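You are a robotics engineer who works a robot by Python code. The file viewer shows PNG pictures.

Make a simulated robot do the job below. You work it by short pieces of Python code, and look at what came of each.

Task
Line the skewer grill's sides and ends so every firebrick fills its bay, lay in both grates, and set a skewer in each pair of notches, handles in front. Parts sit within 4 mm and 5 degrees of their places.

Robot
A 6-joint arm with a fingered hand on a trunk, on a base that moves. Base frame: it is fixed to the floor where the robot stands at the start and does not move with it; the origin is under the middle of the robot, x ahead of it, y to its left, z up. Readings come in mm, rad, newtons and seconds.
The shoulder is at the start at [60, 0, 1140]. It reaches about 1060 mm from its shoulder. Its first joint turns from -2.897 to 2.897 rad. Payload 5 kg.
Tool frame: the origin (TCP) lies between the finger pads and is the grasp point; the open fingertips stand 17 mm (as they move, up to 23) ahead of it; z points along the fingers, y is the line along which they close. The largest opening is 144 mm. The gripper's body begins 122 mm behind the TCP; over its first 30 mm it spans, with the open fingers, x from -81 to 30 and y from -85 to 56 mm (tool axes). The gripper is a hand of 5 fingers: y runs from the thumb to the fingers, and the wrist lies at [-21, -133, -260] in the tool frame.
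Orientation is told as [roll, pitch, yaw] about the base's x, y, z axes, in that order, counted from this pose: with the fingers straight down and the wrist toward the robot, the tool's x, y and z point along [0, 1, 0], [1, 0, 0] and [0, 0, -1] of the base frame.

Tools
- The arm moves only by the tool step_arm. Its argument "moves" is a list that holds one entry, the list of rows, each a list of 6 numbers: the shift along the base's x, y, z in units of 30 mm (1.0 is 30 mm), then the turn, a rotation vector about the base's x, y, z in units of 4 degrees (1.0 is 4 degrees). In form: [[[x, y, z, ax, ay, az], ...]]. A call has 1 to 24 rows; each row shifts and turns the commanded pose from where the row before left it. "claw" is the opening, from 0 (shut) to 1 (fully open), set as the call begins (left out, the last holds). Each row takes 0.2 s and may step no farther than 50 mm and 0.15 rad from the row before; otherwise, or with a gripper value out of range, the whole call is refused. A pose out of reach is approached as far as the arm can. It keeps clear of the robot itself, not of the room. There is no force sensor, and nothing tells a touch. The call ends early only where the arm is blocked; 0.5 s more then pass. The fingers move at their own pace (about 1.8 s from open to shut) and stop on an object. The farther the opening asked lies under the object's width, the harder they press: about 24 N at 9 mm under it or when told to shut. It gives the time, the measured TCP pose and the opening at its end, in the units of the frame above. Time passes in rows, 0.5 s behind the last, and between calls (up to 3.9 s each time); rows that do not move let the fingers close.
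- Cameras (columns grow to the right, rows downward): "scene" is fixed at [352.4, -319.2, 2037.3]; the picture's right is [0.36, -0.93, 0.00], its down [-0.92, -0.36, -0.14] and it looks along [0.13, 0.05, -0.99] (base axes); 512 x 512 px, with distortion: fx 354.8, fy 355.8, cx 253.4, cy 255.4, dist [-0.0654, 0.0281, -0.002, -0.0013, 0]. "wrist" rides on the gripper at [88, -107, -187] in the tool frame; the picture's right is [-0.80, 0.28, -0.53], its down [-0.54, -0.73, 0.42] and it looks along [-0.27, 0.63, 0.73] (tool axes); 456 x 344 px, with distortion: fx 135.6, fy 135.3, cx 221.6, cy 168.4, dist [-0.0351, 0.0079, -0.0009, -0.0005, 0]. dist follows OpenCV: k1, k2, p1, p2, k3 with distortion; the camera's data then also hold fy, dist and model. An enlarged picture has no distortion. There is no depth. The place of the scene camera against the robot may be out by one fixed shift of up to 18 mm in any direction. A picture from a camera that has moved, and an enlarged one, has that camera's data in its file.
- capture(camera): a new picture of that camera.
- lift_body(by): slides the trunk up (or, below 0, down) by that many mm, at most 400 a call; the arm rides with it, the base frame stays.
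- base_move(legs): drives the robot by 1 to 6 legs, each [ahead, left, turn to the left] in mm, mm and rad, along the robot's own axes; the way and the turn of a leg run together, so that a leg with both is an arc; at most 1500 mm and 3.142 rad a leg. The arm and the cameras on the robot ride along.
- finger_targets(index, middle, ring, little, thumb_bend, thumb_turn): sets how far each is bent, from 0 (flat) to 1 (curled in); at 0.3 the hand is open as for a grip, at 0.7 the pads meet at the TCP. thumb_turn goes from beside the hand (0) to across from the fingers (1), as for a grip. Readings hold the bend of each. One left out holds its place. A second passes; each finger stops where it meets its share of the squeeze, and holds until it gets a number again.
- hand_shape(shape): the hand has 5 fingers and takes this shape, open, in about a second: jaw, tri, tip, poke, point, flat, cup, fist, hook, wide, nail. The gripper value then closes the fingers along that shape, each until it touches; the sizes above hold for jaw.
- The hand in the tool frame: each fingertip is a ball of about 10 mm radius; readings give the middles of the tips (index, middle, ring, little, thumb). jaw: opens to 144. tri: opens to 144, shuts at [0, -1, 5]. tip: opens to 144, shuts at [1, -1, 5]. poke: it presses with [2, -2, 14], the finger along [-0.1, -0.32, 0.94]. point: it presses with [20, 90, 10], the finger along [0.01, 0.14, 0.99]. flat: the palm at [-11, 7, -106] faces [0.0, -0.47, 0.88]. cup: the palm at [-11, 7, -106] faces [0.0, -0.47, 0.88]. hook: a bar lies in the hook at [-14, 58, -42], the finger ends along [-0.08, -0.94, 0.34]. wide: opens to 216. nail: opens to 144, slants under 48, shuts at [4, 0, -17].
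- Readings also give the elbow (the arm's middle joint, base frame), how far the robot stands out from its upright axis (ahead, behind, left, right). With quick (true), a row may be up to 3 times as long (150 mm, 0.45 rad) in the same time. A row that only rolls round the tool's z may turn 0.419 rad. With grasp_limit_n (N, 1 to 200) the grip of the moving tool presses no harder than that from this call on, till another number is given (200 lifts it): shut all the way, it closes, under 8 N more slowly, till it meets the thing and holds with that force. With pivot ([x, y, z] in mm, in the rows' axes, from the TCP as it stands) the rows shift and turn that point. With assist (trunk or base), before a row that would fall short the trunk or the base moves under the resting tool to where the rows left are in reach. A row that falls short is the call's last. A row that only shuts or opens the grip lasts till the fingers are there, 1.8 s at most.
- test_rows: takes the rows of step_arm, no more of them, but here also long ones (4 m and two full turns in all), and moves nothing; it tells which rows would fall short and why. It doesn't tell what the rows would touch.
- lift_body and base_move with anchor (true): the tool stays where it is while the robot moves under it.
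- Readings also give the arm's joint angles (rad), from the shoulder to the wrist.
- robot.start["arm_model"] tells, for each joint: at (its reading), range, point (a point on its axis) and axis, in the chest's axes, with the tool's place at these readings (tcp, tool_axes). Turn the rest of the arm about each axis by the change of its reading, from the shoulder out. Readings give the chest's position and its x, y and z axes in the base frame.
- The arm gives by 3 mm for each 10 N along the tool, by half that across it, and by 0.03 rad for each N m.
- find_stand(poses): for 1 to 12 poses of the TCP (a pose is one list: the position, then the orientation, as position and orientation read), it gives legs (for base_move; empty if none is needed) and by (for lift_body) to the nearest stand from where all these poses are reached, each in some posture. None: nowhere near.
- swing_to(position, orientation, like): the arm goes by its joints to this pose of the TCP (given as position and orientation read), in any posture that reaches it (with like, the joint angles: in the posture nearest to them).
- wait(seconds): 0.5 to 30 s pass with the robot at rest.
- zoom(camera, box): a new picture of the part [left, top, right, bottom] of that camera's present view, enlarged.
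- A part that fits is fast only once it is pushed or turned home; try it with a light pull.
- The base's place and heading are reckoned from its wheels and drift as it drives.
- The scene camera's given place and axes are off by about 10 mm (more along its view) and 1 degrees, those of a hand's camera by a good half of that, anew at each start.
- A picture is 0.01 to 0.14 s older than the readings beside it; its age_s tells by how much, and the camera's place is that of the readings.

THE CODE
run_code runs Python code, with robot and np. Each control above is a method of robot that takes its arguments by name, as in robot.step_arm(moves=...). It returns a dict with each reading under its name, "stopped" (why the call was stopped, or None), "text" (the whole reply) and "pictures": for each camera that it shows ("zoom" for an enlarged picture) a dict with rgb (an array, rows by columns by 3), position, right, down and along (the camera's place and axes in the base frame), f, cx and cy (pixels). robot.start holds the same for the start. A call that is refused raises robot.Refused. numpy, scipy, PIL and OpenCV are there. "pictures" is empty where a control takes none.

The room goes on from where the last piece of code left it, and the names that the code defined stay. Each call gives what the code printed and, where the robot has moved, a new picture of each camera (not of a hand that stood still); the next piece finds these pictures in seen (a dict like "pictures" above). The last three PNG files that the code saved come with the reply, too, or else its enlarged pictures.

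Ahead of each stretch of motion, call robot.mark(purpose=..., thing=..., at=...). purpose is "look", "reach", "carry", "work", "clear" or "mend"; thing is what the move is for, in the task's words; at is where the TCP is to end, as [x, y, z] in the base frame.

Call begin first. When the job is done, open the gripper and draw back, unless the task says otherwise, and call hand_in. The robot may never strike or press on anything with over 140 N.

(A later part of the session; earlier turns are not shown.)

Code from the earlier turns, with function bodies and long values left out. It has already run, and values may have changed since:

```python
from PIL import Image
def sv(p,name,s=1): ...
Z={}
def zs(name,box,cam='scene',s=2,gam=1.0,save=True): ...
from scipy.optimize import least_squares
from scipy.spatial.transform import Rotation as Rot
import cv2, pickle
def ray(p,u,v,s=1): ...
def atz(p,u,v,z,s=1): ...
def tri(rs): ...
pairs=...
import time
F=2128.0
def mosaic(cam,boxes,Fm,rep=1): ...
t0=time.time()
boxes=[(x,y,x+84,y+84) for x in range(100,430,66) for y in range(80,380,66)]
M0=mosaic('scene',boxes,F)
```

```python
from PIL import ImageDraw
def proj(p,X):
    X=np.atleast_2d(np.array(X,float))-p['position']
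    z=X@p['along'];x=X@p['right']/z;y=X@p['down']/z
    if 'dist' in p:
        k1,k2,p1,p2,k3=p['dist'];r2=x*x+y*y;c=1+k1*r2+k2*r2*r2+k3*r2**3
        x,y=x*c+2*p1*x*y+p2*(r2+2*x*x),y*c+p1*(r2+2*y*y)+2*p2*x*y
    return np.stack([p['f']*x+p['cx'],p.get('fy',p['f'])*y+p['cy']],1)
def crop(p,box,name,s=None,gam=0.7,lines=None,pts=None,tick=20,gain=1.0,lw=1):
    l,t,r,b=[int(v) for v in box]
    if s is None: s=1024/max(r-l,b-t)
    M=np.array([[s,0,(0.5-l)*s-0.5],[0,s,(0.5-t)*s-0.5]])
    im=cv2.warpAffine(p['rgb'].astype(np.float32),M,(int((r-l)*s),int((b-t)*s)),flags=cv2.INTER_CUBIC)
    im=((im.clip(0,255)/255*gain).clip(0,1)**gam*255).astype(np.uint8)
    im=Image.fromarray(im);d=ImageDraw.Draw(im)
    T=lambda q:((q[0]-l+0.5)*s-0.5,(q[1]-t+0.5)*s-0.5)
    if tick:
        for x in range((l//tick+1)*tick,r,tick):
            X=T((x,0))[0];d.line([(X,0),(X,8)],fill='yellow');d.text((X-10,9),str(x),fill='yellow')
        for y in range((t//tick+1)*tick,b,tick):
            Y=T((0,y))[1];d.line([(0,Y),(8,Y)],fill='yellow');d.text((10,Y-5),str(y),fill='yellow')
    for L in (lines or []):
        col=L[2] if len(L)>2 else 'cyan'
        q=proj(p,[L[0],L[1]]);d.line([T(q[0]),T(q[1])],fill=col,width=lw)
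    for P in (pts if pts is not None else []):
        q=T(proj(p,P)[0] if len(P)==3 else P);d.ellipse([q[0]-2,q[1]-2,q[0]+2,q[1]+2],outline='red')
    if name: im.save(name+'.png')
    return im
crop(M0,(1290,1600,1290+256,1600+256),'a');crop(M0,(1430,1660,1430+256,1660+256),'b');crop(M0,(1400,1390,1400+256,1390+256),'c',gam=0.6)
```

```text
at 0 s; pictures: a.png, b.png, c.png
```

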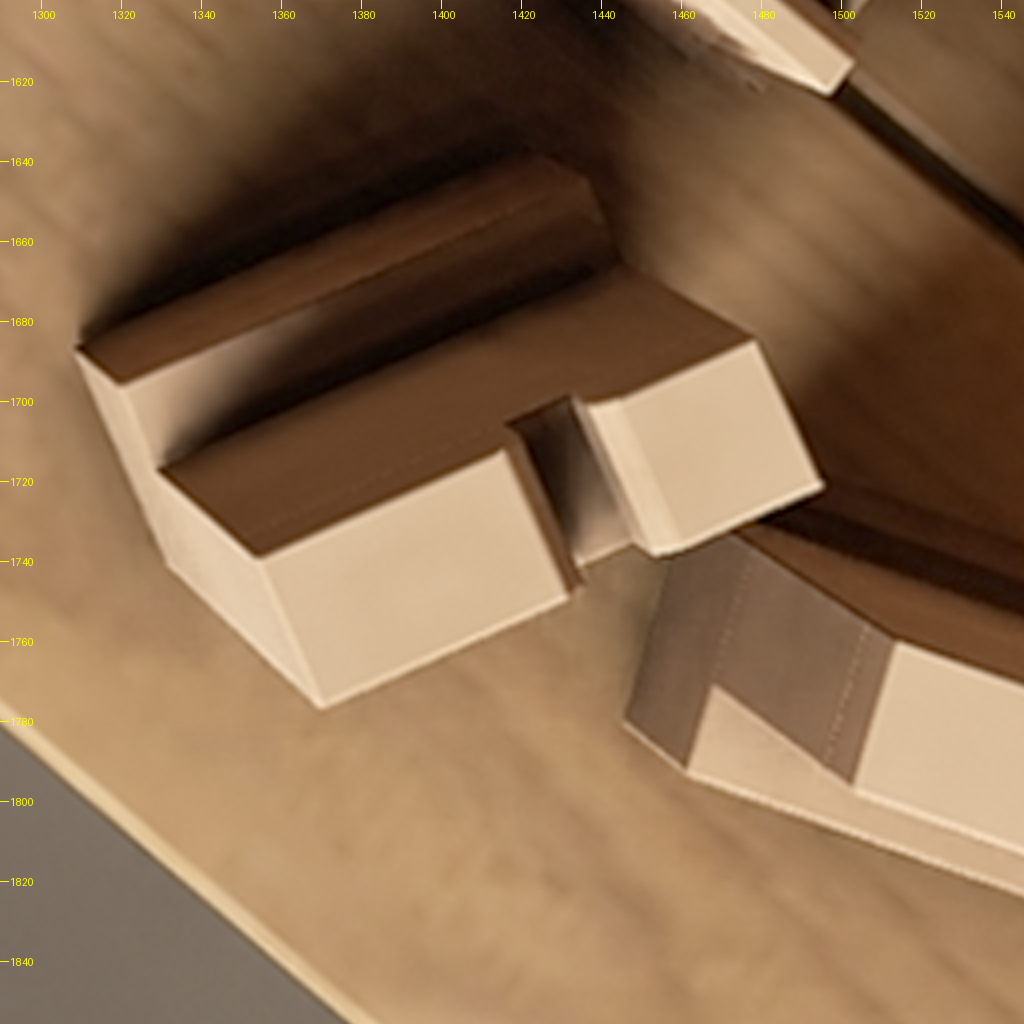

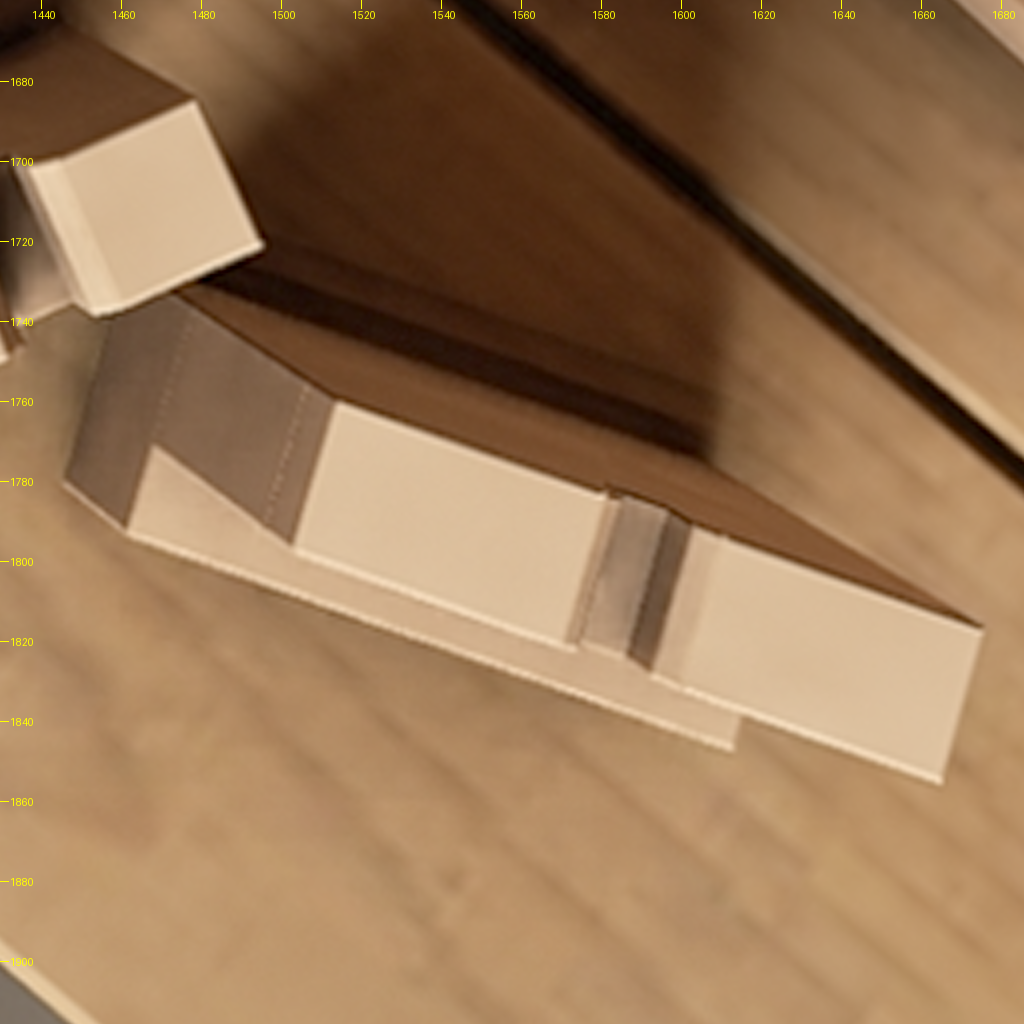

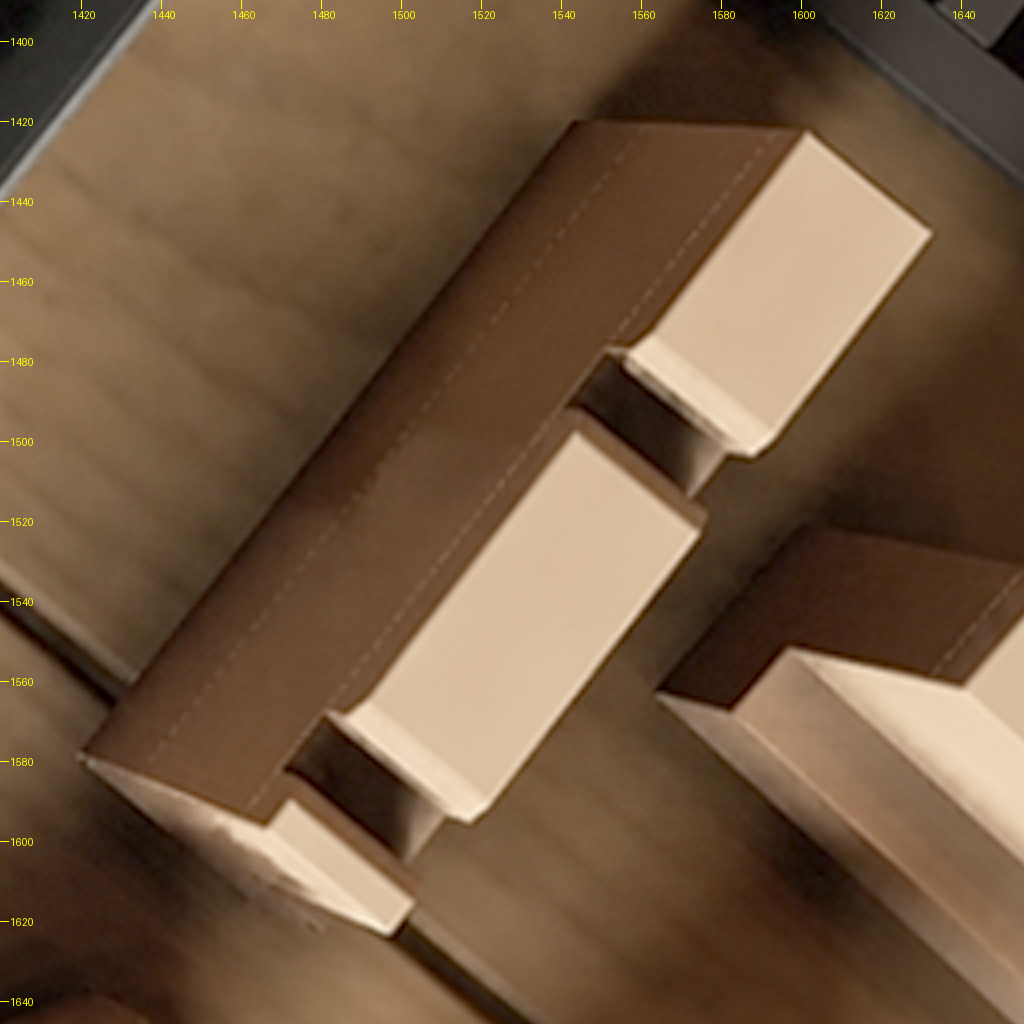

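```python
crop(M0,(1480,780,1480+256,780+256),'a');crop(M0,(1870,1085,1870+256,1085+256),'b');crop(M0,(580,150,580+256,150+256),'c',gam=0.8)
```

```text
at 0 s; pictures: a.png, b.png, c.png
```

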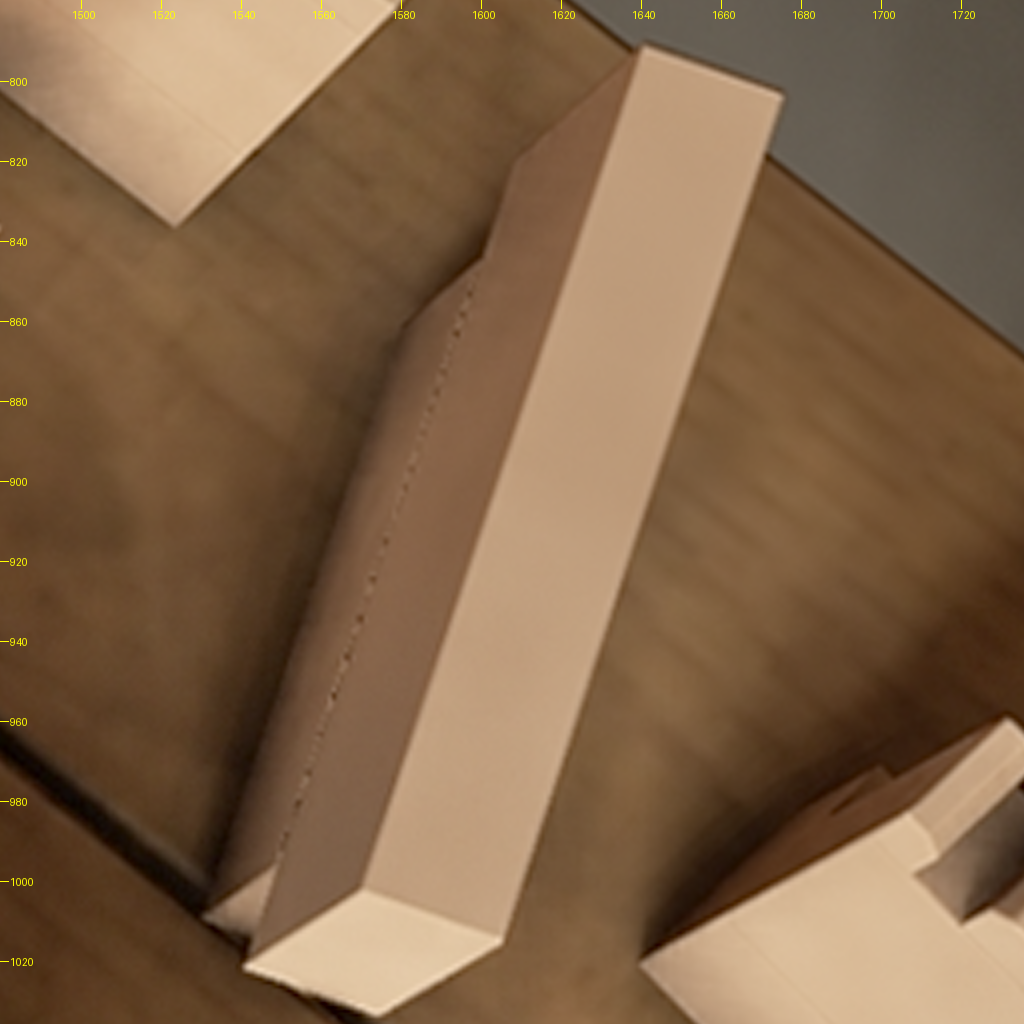

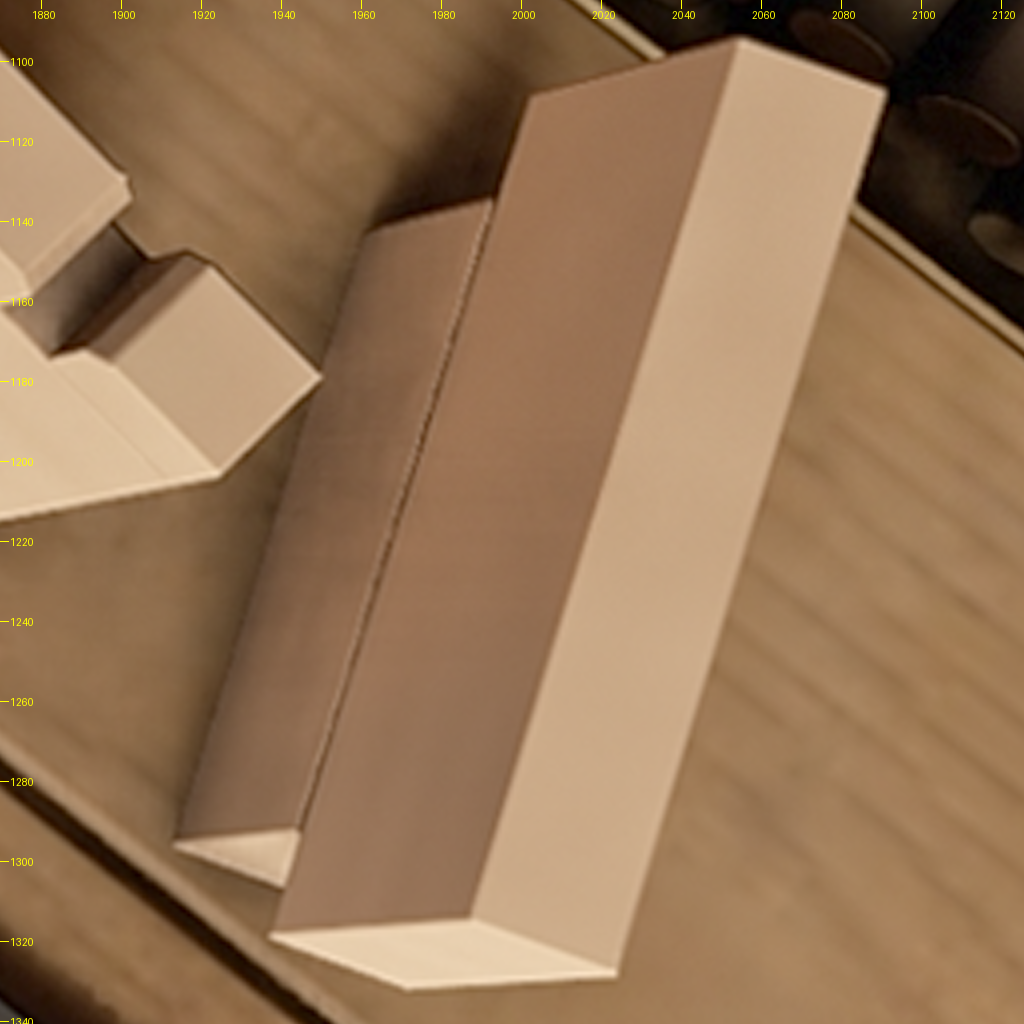

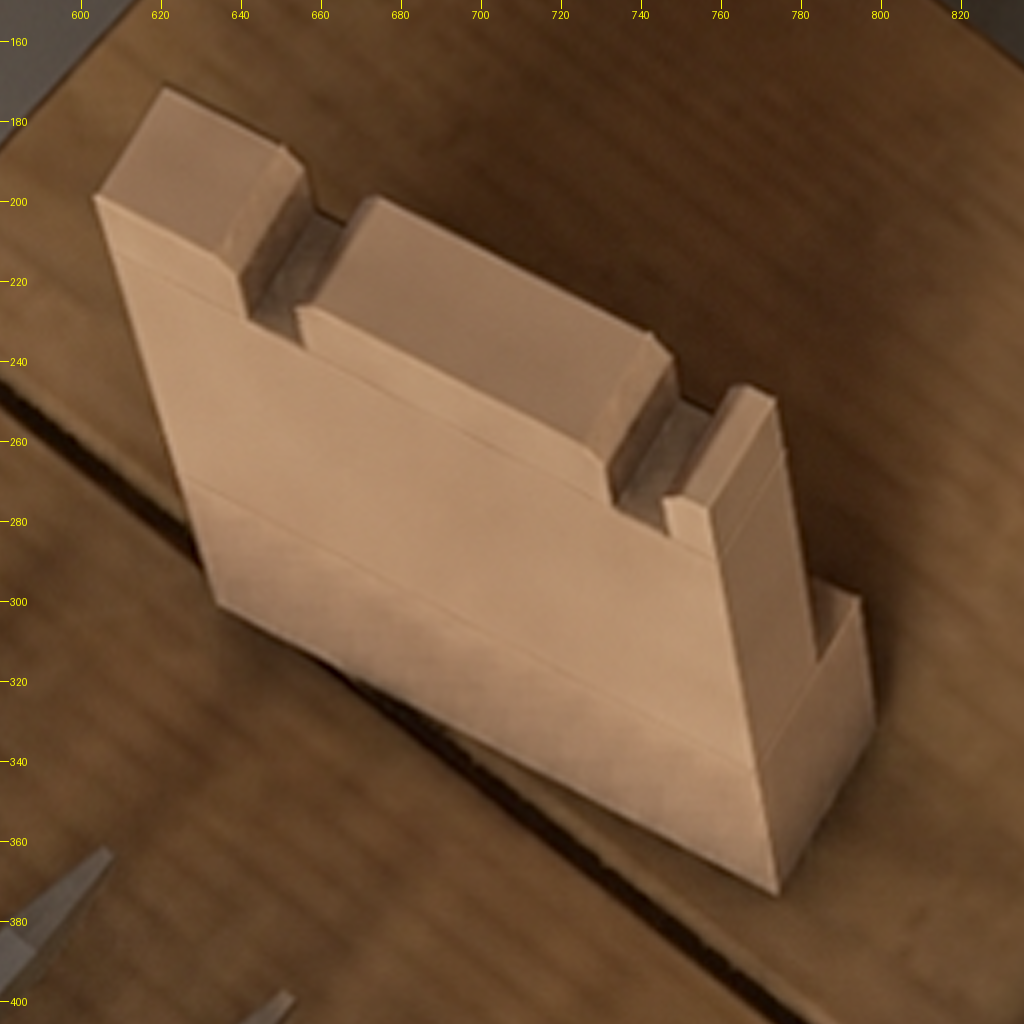

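```python
crop(M0,(1230,580,1230+384,580+384),'a',s=8/3,gam=0.9);crop(M0,(1620,930,1620+340,930+340),'b',s=3,gam=0.9);crop(M0,(1550,1470,1550+384,1470+384),'c',s=8/3,gam=0.7)
```

```text
at 0 s; pictures: a.png, b.png, c.png
```

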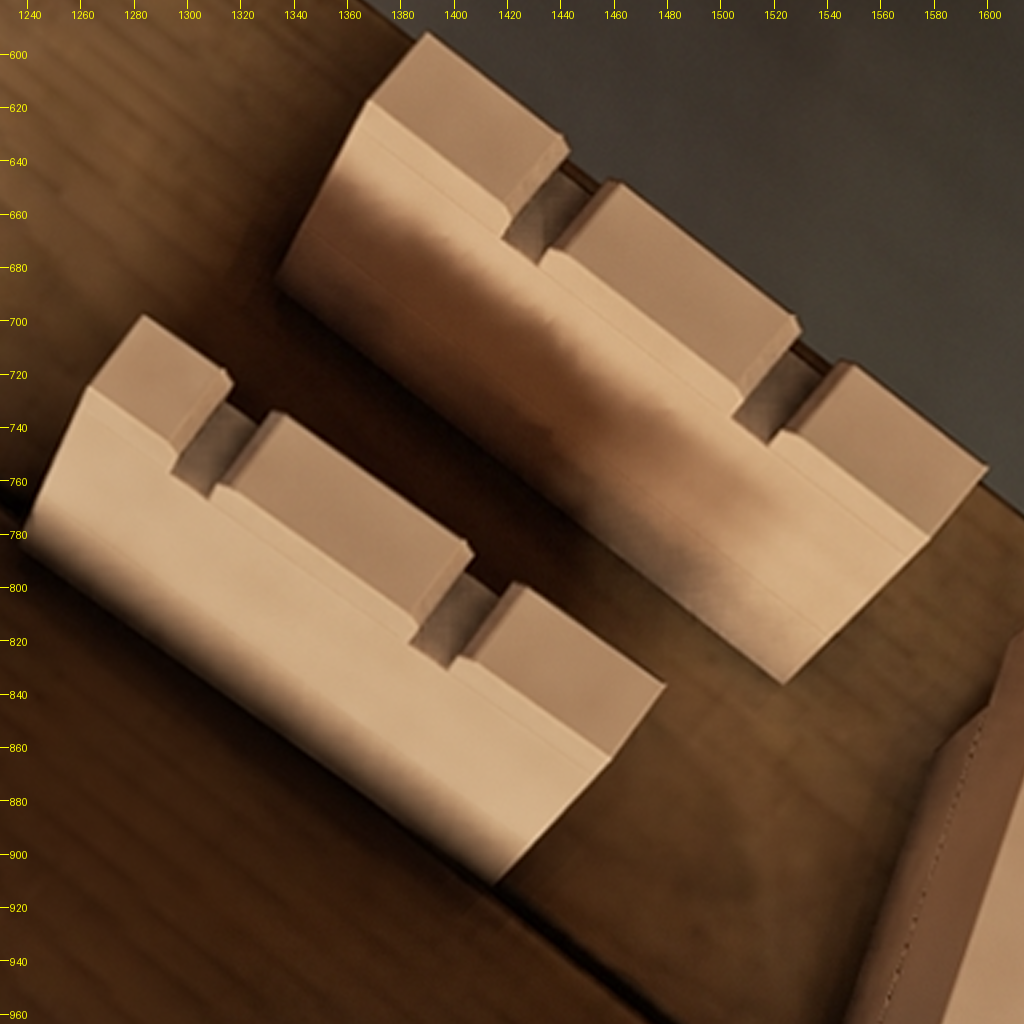

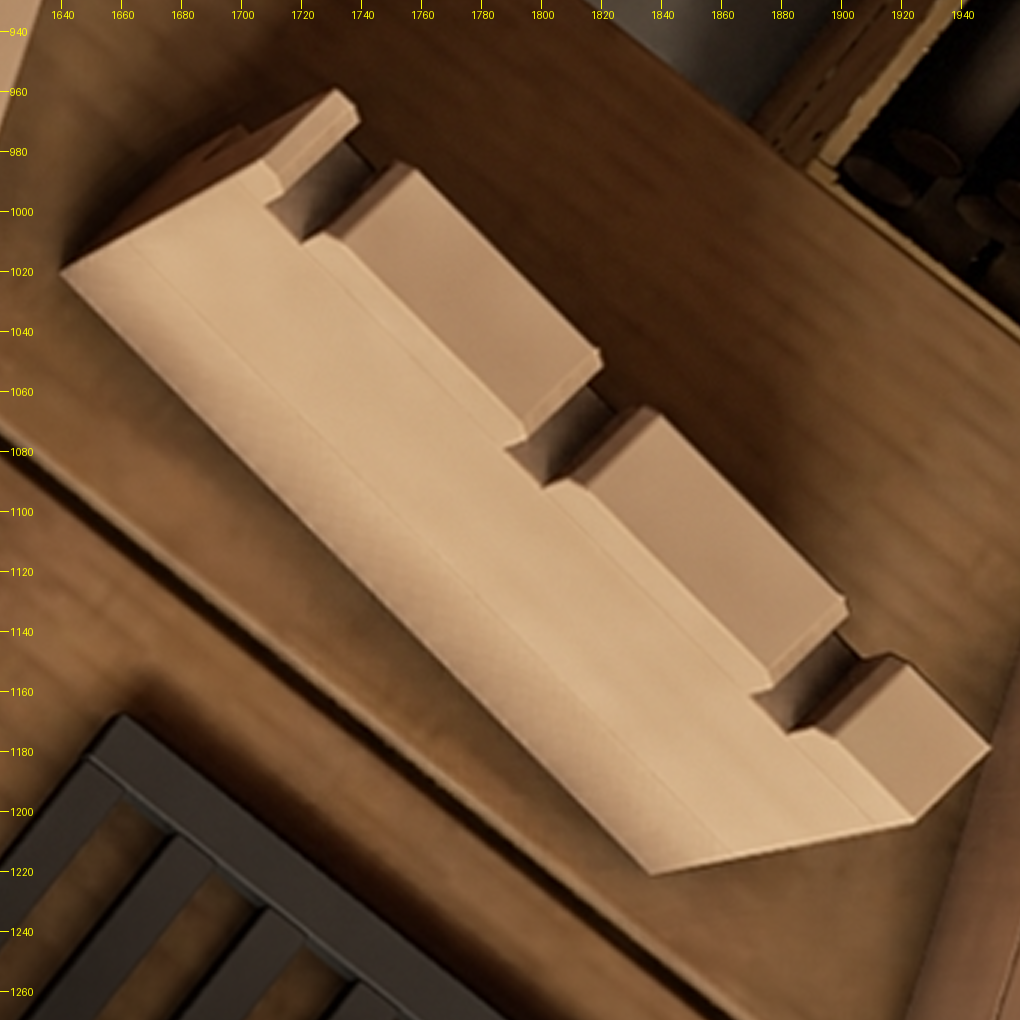

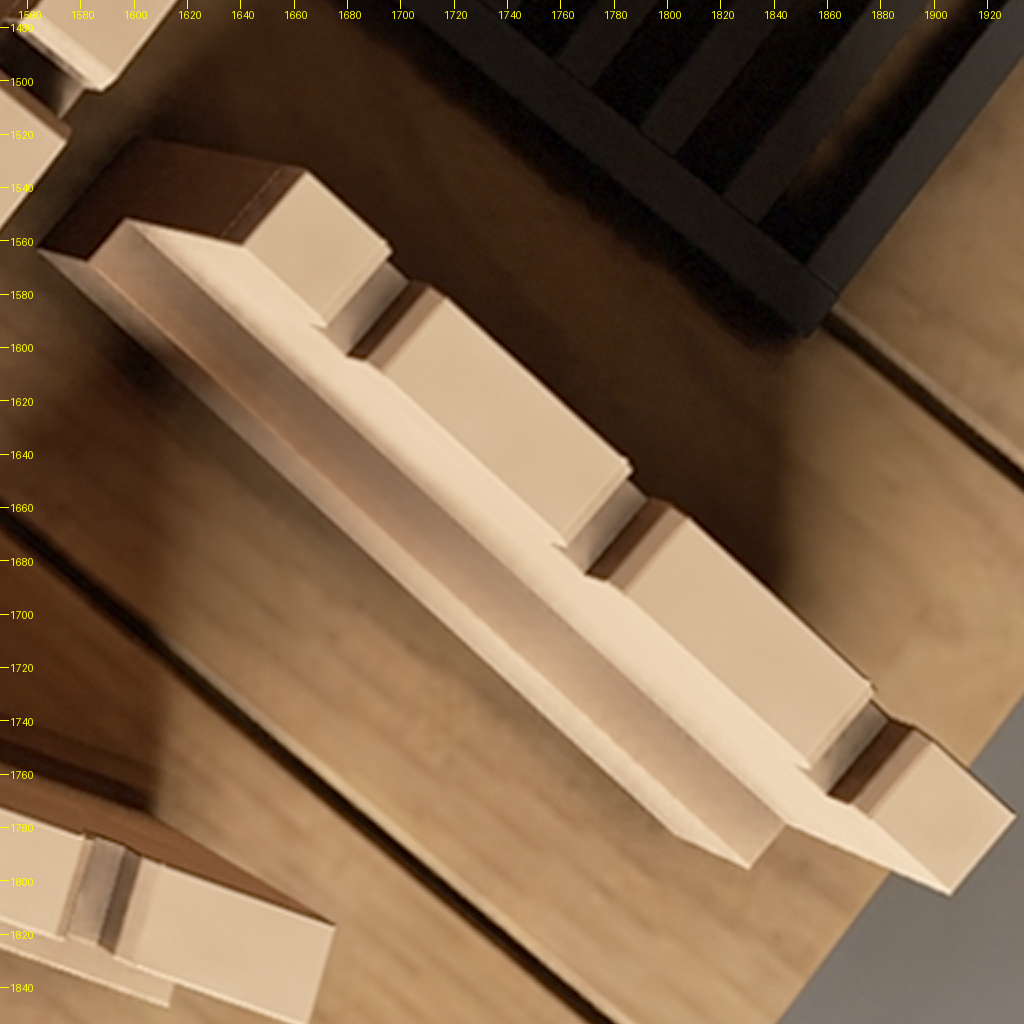

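```python
crop(M0,(590,655,590+340,655+340),'a',s=3,gam=0.5,gain=1.3);crop(M0,(750,810,750+440,810+340),'b',s=2.5,gam=0.5,gain=1.3);crop(M0,(1130,1130,1130+420,1130+400),'c',s=2.5,gam=0.5,gain=1.3)
```

```text
at 0 s; pictures: a.png, b.png, c.png
```

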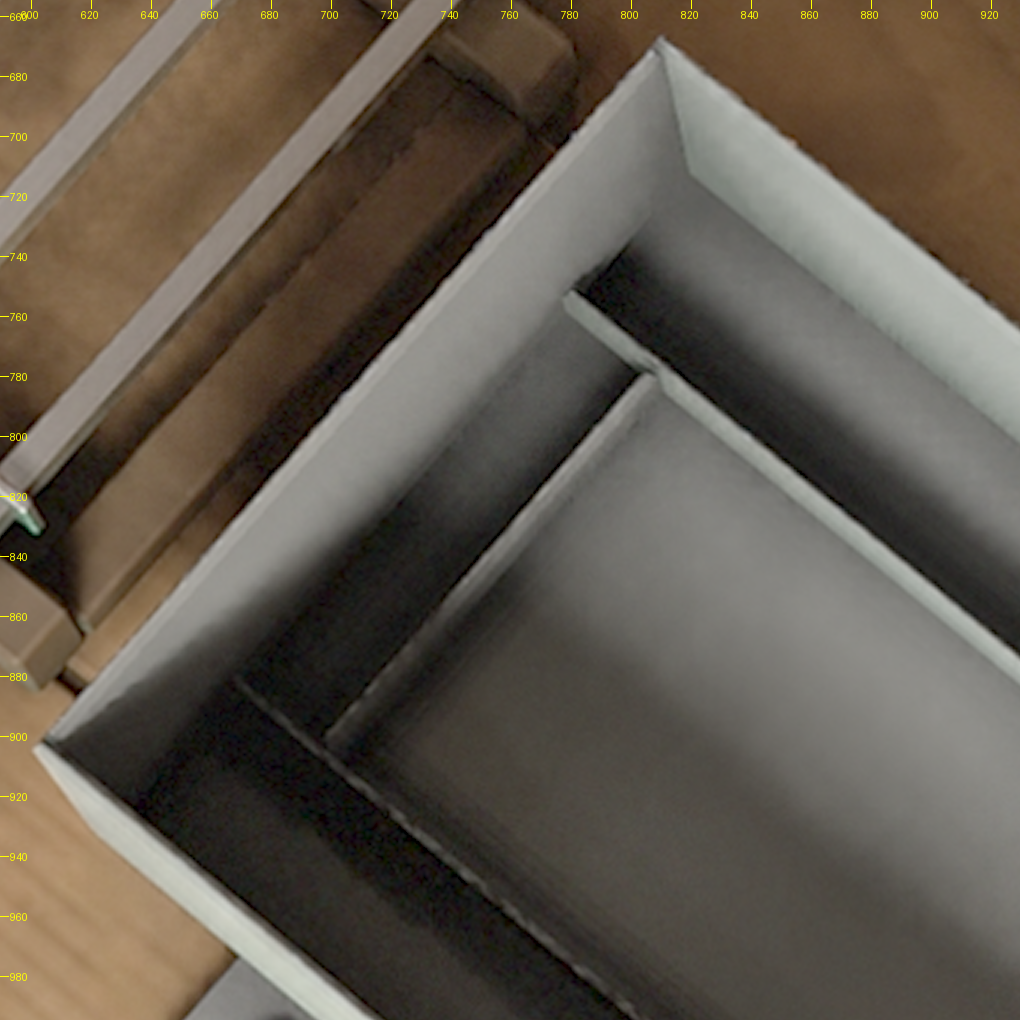

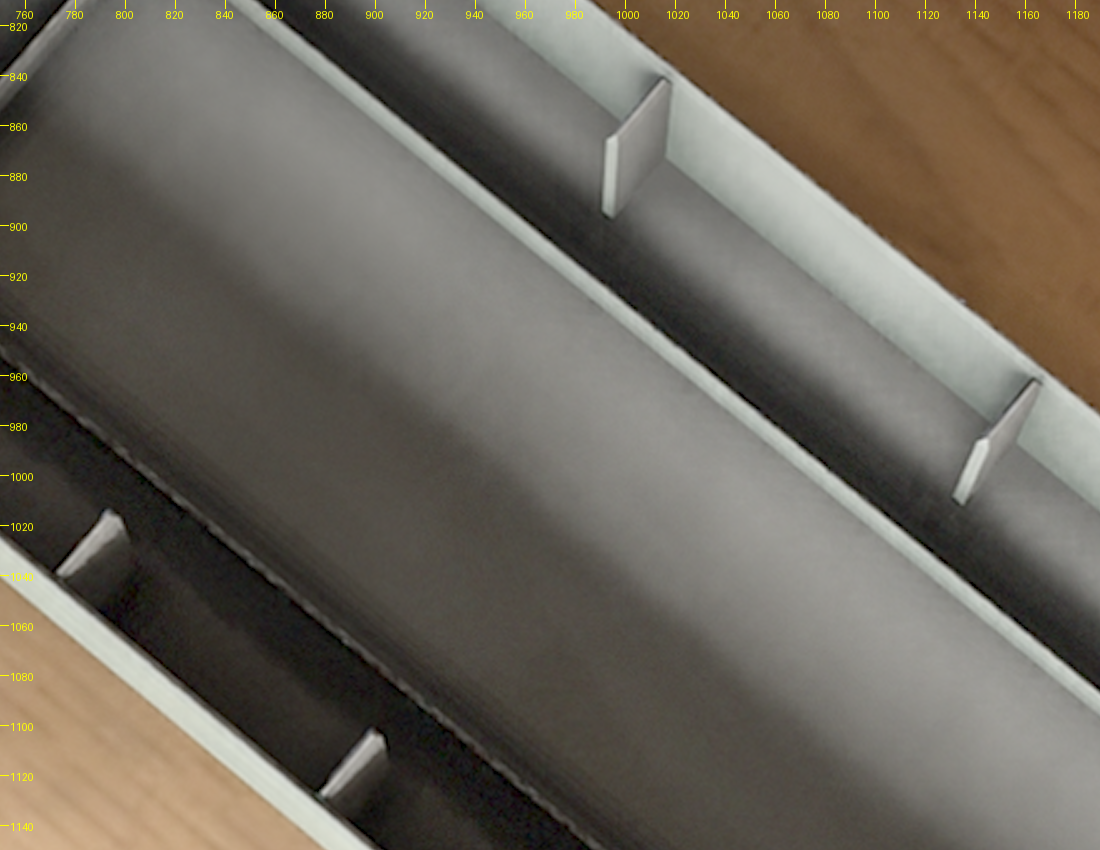

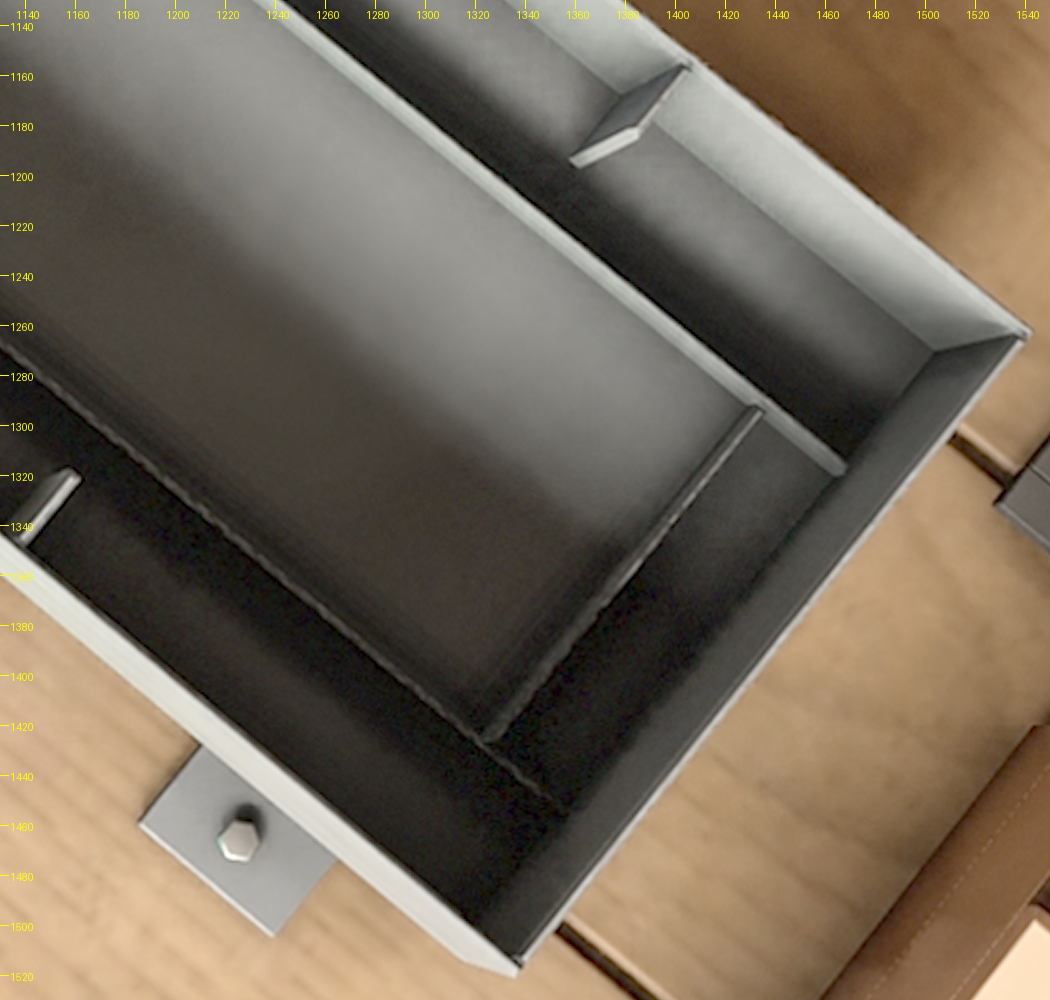

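```python
def cp(l,t,s): return lambda u,v:((u+0.5)/s-0.5+l,(v+0.5)/s-0.5+t)
cA=cp(580,150,4);cB=cp(1230,580,8/3);cD=cp(1620,930,3);cE=cp(1400,1390,4);cF=cp(1550,1470,8/3);cG=cp(1290,1600,4);cH=cp(1430,1660,4);cI=cp(1480,780,4);cJ=cp(1870,1085,4)
ga=cp(590,655,3);gb=cp(750,810,2.5);gc=cp(1130,1130,2.5)
OB={
'A':[('0',1,'H',cA(94,197)),('t',1,'H',cA(164,87)),('0',1,'0',cA(217,603)),('0',-1,'0',cA(779,895)),('0',-1,'H',cA(709,508)),('t',-1,'H',cA(775,398)),('tf',-1,'hl',cA(861,597)),('tf',-1,'0',cA(876,728)),('t',-1,'hl',cA(817,663))],
'B':[('0',1,'H',cB(89,387)),('t',1,'H',cB(144,314)),('0',-1,'H',cB(611,759)),('t',-1,'H',cB(666,686)),('0',-1,'0',cB(495,884))],
'C':[('0',1,'H',cB(369,101)),('t',1,'H',cB(428,32)),('0',-1,'H',cB(929,538)),('t',-1,'H',cB(989,468)),('0',-1,'0',cB(783,685)),('0',1,'0',cB(277,281))],
'D':[('0',1,'H',cD(261,160)),('t',1,'H',cD(335,89)),('0',-1,'H',cD(915,822)),('t',-1,'H',cD(991,747)),('0',1,'0',cD(60,272)),('0',-1,'0',cD(652,875))],
'E':[('0',1,'H',cE(806,130)),('t',1,'H',cE(933,233)),('0',1,'0',cE(574,121)),('0',-1,'0',cE(79,757)),('0',-1,'H',cE(268,826)),('t',-1,'H',cE(391,936))],
'F':[('0',-1,'H',cF(305,170)),('t',-1,'H',cF(242,244)),('t',1,'H',cF(950,895)),('0',1,'H',cF(1017,816)),('0',-1,'0',cF(140,136)),('tf',-1,'0',cF(38,251)),('tf',-1,'hl',cF(88,261)),('t',-1,'hl',cF(128,219)),('tf',1,'hl',cF(749,869)),('t',1,'hl',cF(785,823)),('tf',1,'0',cF(675,833))],
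'G':[('t',1,'H',cG(259,556)),('0',1,'H',cG(321,709)),('0',-1,'H',cG(825,486)),('t',-1,'H',cG(755,339)),('t',1,'hl',cG(159,469)),('tf',1,'hl',cG(121,386)),('tf',1,'0',cG(76,348)),('0',1,'0',cG(168,567)),('tf',-1,'hl',cG(587,177)),('t',-1,'hl',cG(622,263))],
'H':[('0',-1,'H',cH(336,401)),('t',-1,'H',cH(294,548)),('t',1,'H',cH(941,785)),('0',1,'H',cH(985,628)),('tf',-1,'0',cH(63,482)),('tf',-1,'hl',cH(127,532)),('t',-1,'hl',cH(153,445)),('tf',1,'hl',cH(734,751))],
# end bricks: n toward -y, l toward +x ; 2 = foot
'I':[('0',1,'He',cI(642,45)),('te',1,'He',cI(784,94)),('te',-1,'He',cI(502,943)),('0',-1,'He',cI(364,888)),('0',-1,'hs',cI(243,966)),('te',-1,'hs',cI(377,1018)),('0',1,'hs',cI(514,165)),('0',-2,'0',cI(201,917)),('0',2,'0',cI(402,328)),('0',2,'hs',cI(483,257))],
'J':[('0',1,'He',cJ(739,37)),('te',1,'He',cJ(887,90)),('te',-1,'He',cJ(617,976)),('0',-1,'He',cJ(472,917)),('0',-1,'hs',cJ(269,936)),('te',-1,'hs',cJ(408,991)),('0',1,'hs',cJ(530,96)),('0',-2,'0',cJ(174,846)),('0',2,'0',cJ(367,232)),('0',2,'hs',cJ(493,198))]}
yaw0=dict(A=-10,B=-15,C=-17,D=-23,E=-108,F=160,G=45,H=185,I=-88,J=-87)
P0=dict(rx=0,ry=0,H=110,t=20,tf=32,hl=35,He=110,te=20,hs=40,Lf=90,gx=534,gy=-321,gyaw=-18.7,gL=517,gW=178,gtop=104,gfl=25,gbot=22)
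for k,o in OB.items():
    X=atz(M0,*np.mean([q[3] for q in o if q[2][0]=='H'],0),885)
    P0.update({k+'x':X[0],k+'y':X[1],k+'yaw':yaw0[k],k+'L':120})
ZT=775.
def camadj(p,r,t=(0,0,0)):
    R=Rot.from_rotvec(np.radians(r)).as_matrix();q=dict(p)
    for a in('right','down','along'): q[a]=R@p[a]
    q['position']=p['position']+np.array(t);return q
def Rz(d): 
    a=np.radians(d);return np.array([[np.cos(a),-np.sin(a),0],[np.sin(a),np.cos(a),0],[0,0,1]])
def bpt(P,k,a,b,z):
    g=lambda s:0 if s=='0' else P[s]
    bb=b*P[k+'L']/2 if abs(b)==1 else b*P['Lf']/4
    return np.array([P[k+'x'],P[k+'y'],ZT])+Rz(P[k+'yaw'])@np.array([g(a),bb,g(z)])
def gpt(P,a,b,z): return np.array([P['gx'],P['gy'],ZT])+Rz(P['gyaw'])@np.array([a,b,z])
def res(x):
    P=dict(zip(keys,x));c=camadj(M0,(P['rx'],P['ry'],0));r=[]
    for k,o in OB.items():
        for a,b,z,uv in o: r+=list(proj(c,bpt(P,k,a,b,z))[0]-uv)
    W,L=P['gW']/2,P['gL']/2
    for X,uv in [((W,L,P['gtop']),ga(660,36)),((-W,L,P['gtop']),ga(33,749)),((W-2,L-2,P['gfl']),ga(691,173)),((-W,L,P['gbot']),ga(100,835)),((W,-L,P['gtop']),gc(1032,333)),((-W,-L,P['gtop']),gc(516,976)),((W-2,-L+2,P['gfl']),gc(934,351)),((-W,-L,P['gbot']),gc(462,958))]:
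        r+=list(proj(c,gpt(P,*X))[0]-uv)
    r.append((P['gtop']-104)*0.3)
    return np.array(r)
keys=list(P0);s=least_squares(res,[P0[k] for k in keys],loss='soft_l1',f_scale=0.5)
P=dict(zip(keys,s.x));print({k:round(float(v),2) for k,v in P.items()});print(np.std(s.fun),np.abs(s.fun).max());print(s.fun[-17:])
cov=np.linalg.inv(s.jac.T@s.jac)*0.3**2;print({k:round(float(v),2) for k,v in zip(keys[:18],np.sqrt(np.diag(cov)))})
```

```text
{'rx': 0.62, 'ry': 0.06, 'H': 115.97, 't': 20.06, 'tf': 32.4, 'hl': 38.99, 'He': 101.4, 'te': 20.58, 'hs': 40.79, 'Lf': 97.12, 'gx': 532.11, 'gy': -308.39, 'gyaw': -18.87, 'gL': 523.35, 'gW': 179.38, 'gtop': 104.0, 'gfl': 30.86, 'gbot': 29.12, 'Ax': 911.15, 'Ay': 74.37, 'Ayaw': -7.55, 'AL': 102.39, 'Bx': 739.28, 'By': -404.39, 'Byaw': -15.79, 'BL': 132.95, 'Cx': 813.32, 'Cy': -444.3, 'Cyaw': -18.95, 'CL': 148.27, 'Dx': 670.35, 'Dy': -689.38, 'Dyaw': -26.31, 'DL': 163.71, 'Ex': 405.58, 'Ey': -620.36, 'Eyaw': -108.31, 'EL': 117.56, 'Fx': 385.26, 'Fy': -771.35, 'Fyaw': 158.04, 'FL': 179.09, 'Gx': 271.21, 'Gy': -610.68, 'Gyaw': 44.25, 'GL': 71.29, 'Hx': 283.0, 'Hy': -695.13, 'Hyaw': 181.95, 'HL': 87.11, 'Ix': 738.13, 'Iy': -552.05, 'Iyaw': -89.21, 'IL': 128.37, 'Jx': 656.71, 'Jy': -817.32, 'Jyaw': -89.47, 'JL': 128.68}
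0.4782653395564625 1.870201372335714
[ 0.43  0.39  0.31 -0.33 -0.75  0.45 -0.62 -0.14  0.33 -0.72 -0.03  0.16  0.55  0.38 -1.15 -0.28  0.  ]
{'rx': 0.04, 'ry': 0.04, 'H': 0.22, 't': 0.07, 'tf': 0.1, 'hl': 0.27, 'He': 0.33, 'te': 0.11, 'hs': 0.32, 'Lf': 0.18, 'gx': 0.83, 'gy': 0.85, 'gyaw': 0.02, 'gL': 0.5, 'gW': 0.25, 'gtop': 1.0, 'gfl': 1.38, 'gbot': 1.47}
at 0 s; pictures: none, as the robot has not moved
```

```python
C0=camadj(M0,(P['rx'],P['ry'],0))
def toG(X,P=None):
    P=P or globals()['P'];return Rz(-P['gyaw'])@(np.array(X)-[P['gx'],P['gy'],ZT])
def onplane(c,uv,n,X0):
    o,d=ray(c,*uv);return o+d*((X0-o)@n)/(d@n)
for nm,uv,z in [('bk1 top wall',gb(665,79),104),('bk1 top in',gb(611,139),104),('bk1 bot in',gb(608,216),31),('bk1 bot wall',gb(667,158),31),('bk2 top wall',gb(1036,380),104),('bk2 top in',gb(982,441),104),('bk2 bot',gb(959,503),31),
 ('bk3 top wall',gc(686,66),104),('bk3 top in',gc(636,132),104),('bk3 bot',gc(574,163),31),('fr1 wall',gb(59,574),104),('fr1 in',gb(111,512),104),('fr2 wall',gb(323,794),104),('fr2 in',gb(375,732),104),('fr3 wall',gc(21,540),104),('fr3 in',gc(76,474),104),
 ('rail BL top',ga(570,292),45),('rail BL bot',ga(566,305),31),('rail FL',ga(237,680),45),('cross L b',ga(648,376),45),('cross L f',ga(327,738),45),('rail BR',gc(846,466),45),('cross R b',gc(759,408),45),('cross R f',gc(486,740),45),('rail FR',gc(563,808),45)]:
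    print(nm,toG(atz(C0,*uv,ZT+z)))
N={'A':('0',[(cA(247,319),cA(303,346)),(cA(614,506),cA(669,535))]),'B':('0',[(cB(171,471),cB(208,498)),(cB(410,643),cB(447,668))]),'C':('0',[(cB(502,238),cB(538,265)),(cB(733,417),cB(769,445))]),
'D':('0',[(cD(266,205),cD(302,244)),(cD(505,449),cD(542,488)),(cD(750,694),cD(788,733))]),'E':('0',[(cE(607,349),cE(567,404)),(cE(327,712),cE(285,768))]),
'F':('t',[(cF(311,322),cF(347,355)),(cF(552,543),cF(588,576)),(cF(794,764),cF(830,797))]),'G':('t',[(cG(505,425),cG(574,395))]),'H':('t',[(cH(560,636),cH(628,657))])}
NOT={}
for k,(a,l) in N.items():
    R=Rz(P[k+'yaw']);X0=np.array([P[k+'x'],P[k+'y'],ZT]);NOT[k]=[]
    for pr in l:
        q=[R.T@(atz(C0,*uv,ZT+P['H']-14)-X0) for uv in pr];q2=[R.T@(onplane(C0,uv,R[:,0],X0+R[:,0]*(0 if a=='0' else P['t']))-X0) for uv in pr]
        NOT[k].append((q[0][1]+q[1][1])/2)
        print(k,round(P[k+'L'],1),q[0],q[1],'centre',round(NOT[k][-1],1),q2[0][2].round(1))
```

```text
bk1 top wall [ 86.53 107.39 104.  ]
bk1 top in [ 68.2  107.82 104.  ]
bk1 bot in [ 68.17 107.45  31.  ]
bk1 bot wall [ 87.98 105.76  31.  ]
bk2 top wall [ 86.61   0.41 104.  ]
bk2 top in [ 68.28   0.86 104.  ]
bk2 bot [68.14 -0.03 31.  ]
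bk3 top wall [  86.88 -168.38  104.  ]
bk3 top in [  68.52 -169.02  104.  ]
bk3 bot [  68.46 -168.87   31.  ]
fr1 wall [-85.76 138.03 104.  ]
fr1 in [-67.82 138.3  104.  ]
fr2 wall [-85.56  61.64 104.  ]
fr2 in [-67.74  61.77 104.  ]
fr3 wall [ -86.09 -122.47  104.  ]
fr3 in [ -67.48 -122.58  104.  ]
rail BL top [ 51.47 258.34  45.  ]
rail BL bot [ 51.43 260.95  31.  ]
rail FL [-49.93 257.09  45.  ]
cross L b [ 48.36 235.36  45.  ]
cross L f [-47.37 235.93  45.  ]
rail BR [  51.39 -257.83   45.  ]
cross R b [  49.02 -234.64   45.  ]
cross R f [ -49.17 -233.75   45.  ]
rail FR [ -49.84 -256.4    45.  ]
A 102.4 [  0.3   28.23 101.97] [  0.53  18.87 101.97] centre 23.6 102.7
A 102.4 [  0.42 -33.7  101.97] [  0.3  -43.01 101.97] centre -38.4 102.9
B 133.0 [  0.47  43.04 101.97] [  0.35  33.37 101.97] centre 38.2 103.4
B 133.0 [  0.14 -18.85 101.97] [  0.38 -28.17 101.97] centre -23.5 102.4
C 148.3 [  0.08  35.02 101.97] [  0.3   25.48 101.97] centre 30.2 102.2
C 148.3 [  0.46 -26.69 101.97] [  0.5  -36.26 101.97] centre -31.5 103.1
D 163.7 [  0.53  73.97 101.97] [  0.18  64.39 101.97] centre 69.2 103.3
D 163.7 [  0.21  12.61 101.97] [ -0.01   3.02 101.97] centre 7.8 102.5
D 163.7 [  0.56 -48.88 101.97] [  0.48 -58.47 101.97] centre -53.7 103.4
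E 117.6 [ -0.23  21.21 101.97] [  0.03  12.05 101.97] centre 16.6 101.0
E 117.6 [ -0.15 -40.31 101.97] [ -0.02 -49.63 101.97] centre -45.0 101.3
F 179.1 [ 19.75 -66.15 101.97] [ 19.76 -56.8  101.97] centre -61.5 104.0
F 179.1 [ 19.78  -3.89 101.97] [ 19.78   5.35 101.97] centre 0.7 103.8
F 179.1 [ 19.66  57.77 101.97] [ 19.66  66.9  101.97] centre 62.3 104.6
G 71.3 [ 19.97  -2.87 101.97] [ 19.9  -12.84 101.97] centre -7.9 102.4
H 87.1 [ 20.15  -3.36 101.97] [ 19.74   5.76 101.97] centre 1.2 102.9
at 0 s; pictures: none, as the robot has not moved
```

```python
crop(M0,(340,680,340+300,680+300),'a',s=3.4,gam=0.6,gain=1.3);crop(M0,(780,300,780+440,300+410),'b',s=2.4,gam=0.5,gain=1.5);crop(M0,(1515,1150,1515+480,1150+460),'c',s=2.2,gam=0.5,gain=1.5)
```

```text
at 0 s; pictures: a.png, b.png, c.png
```

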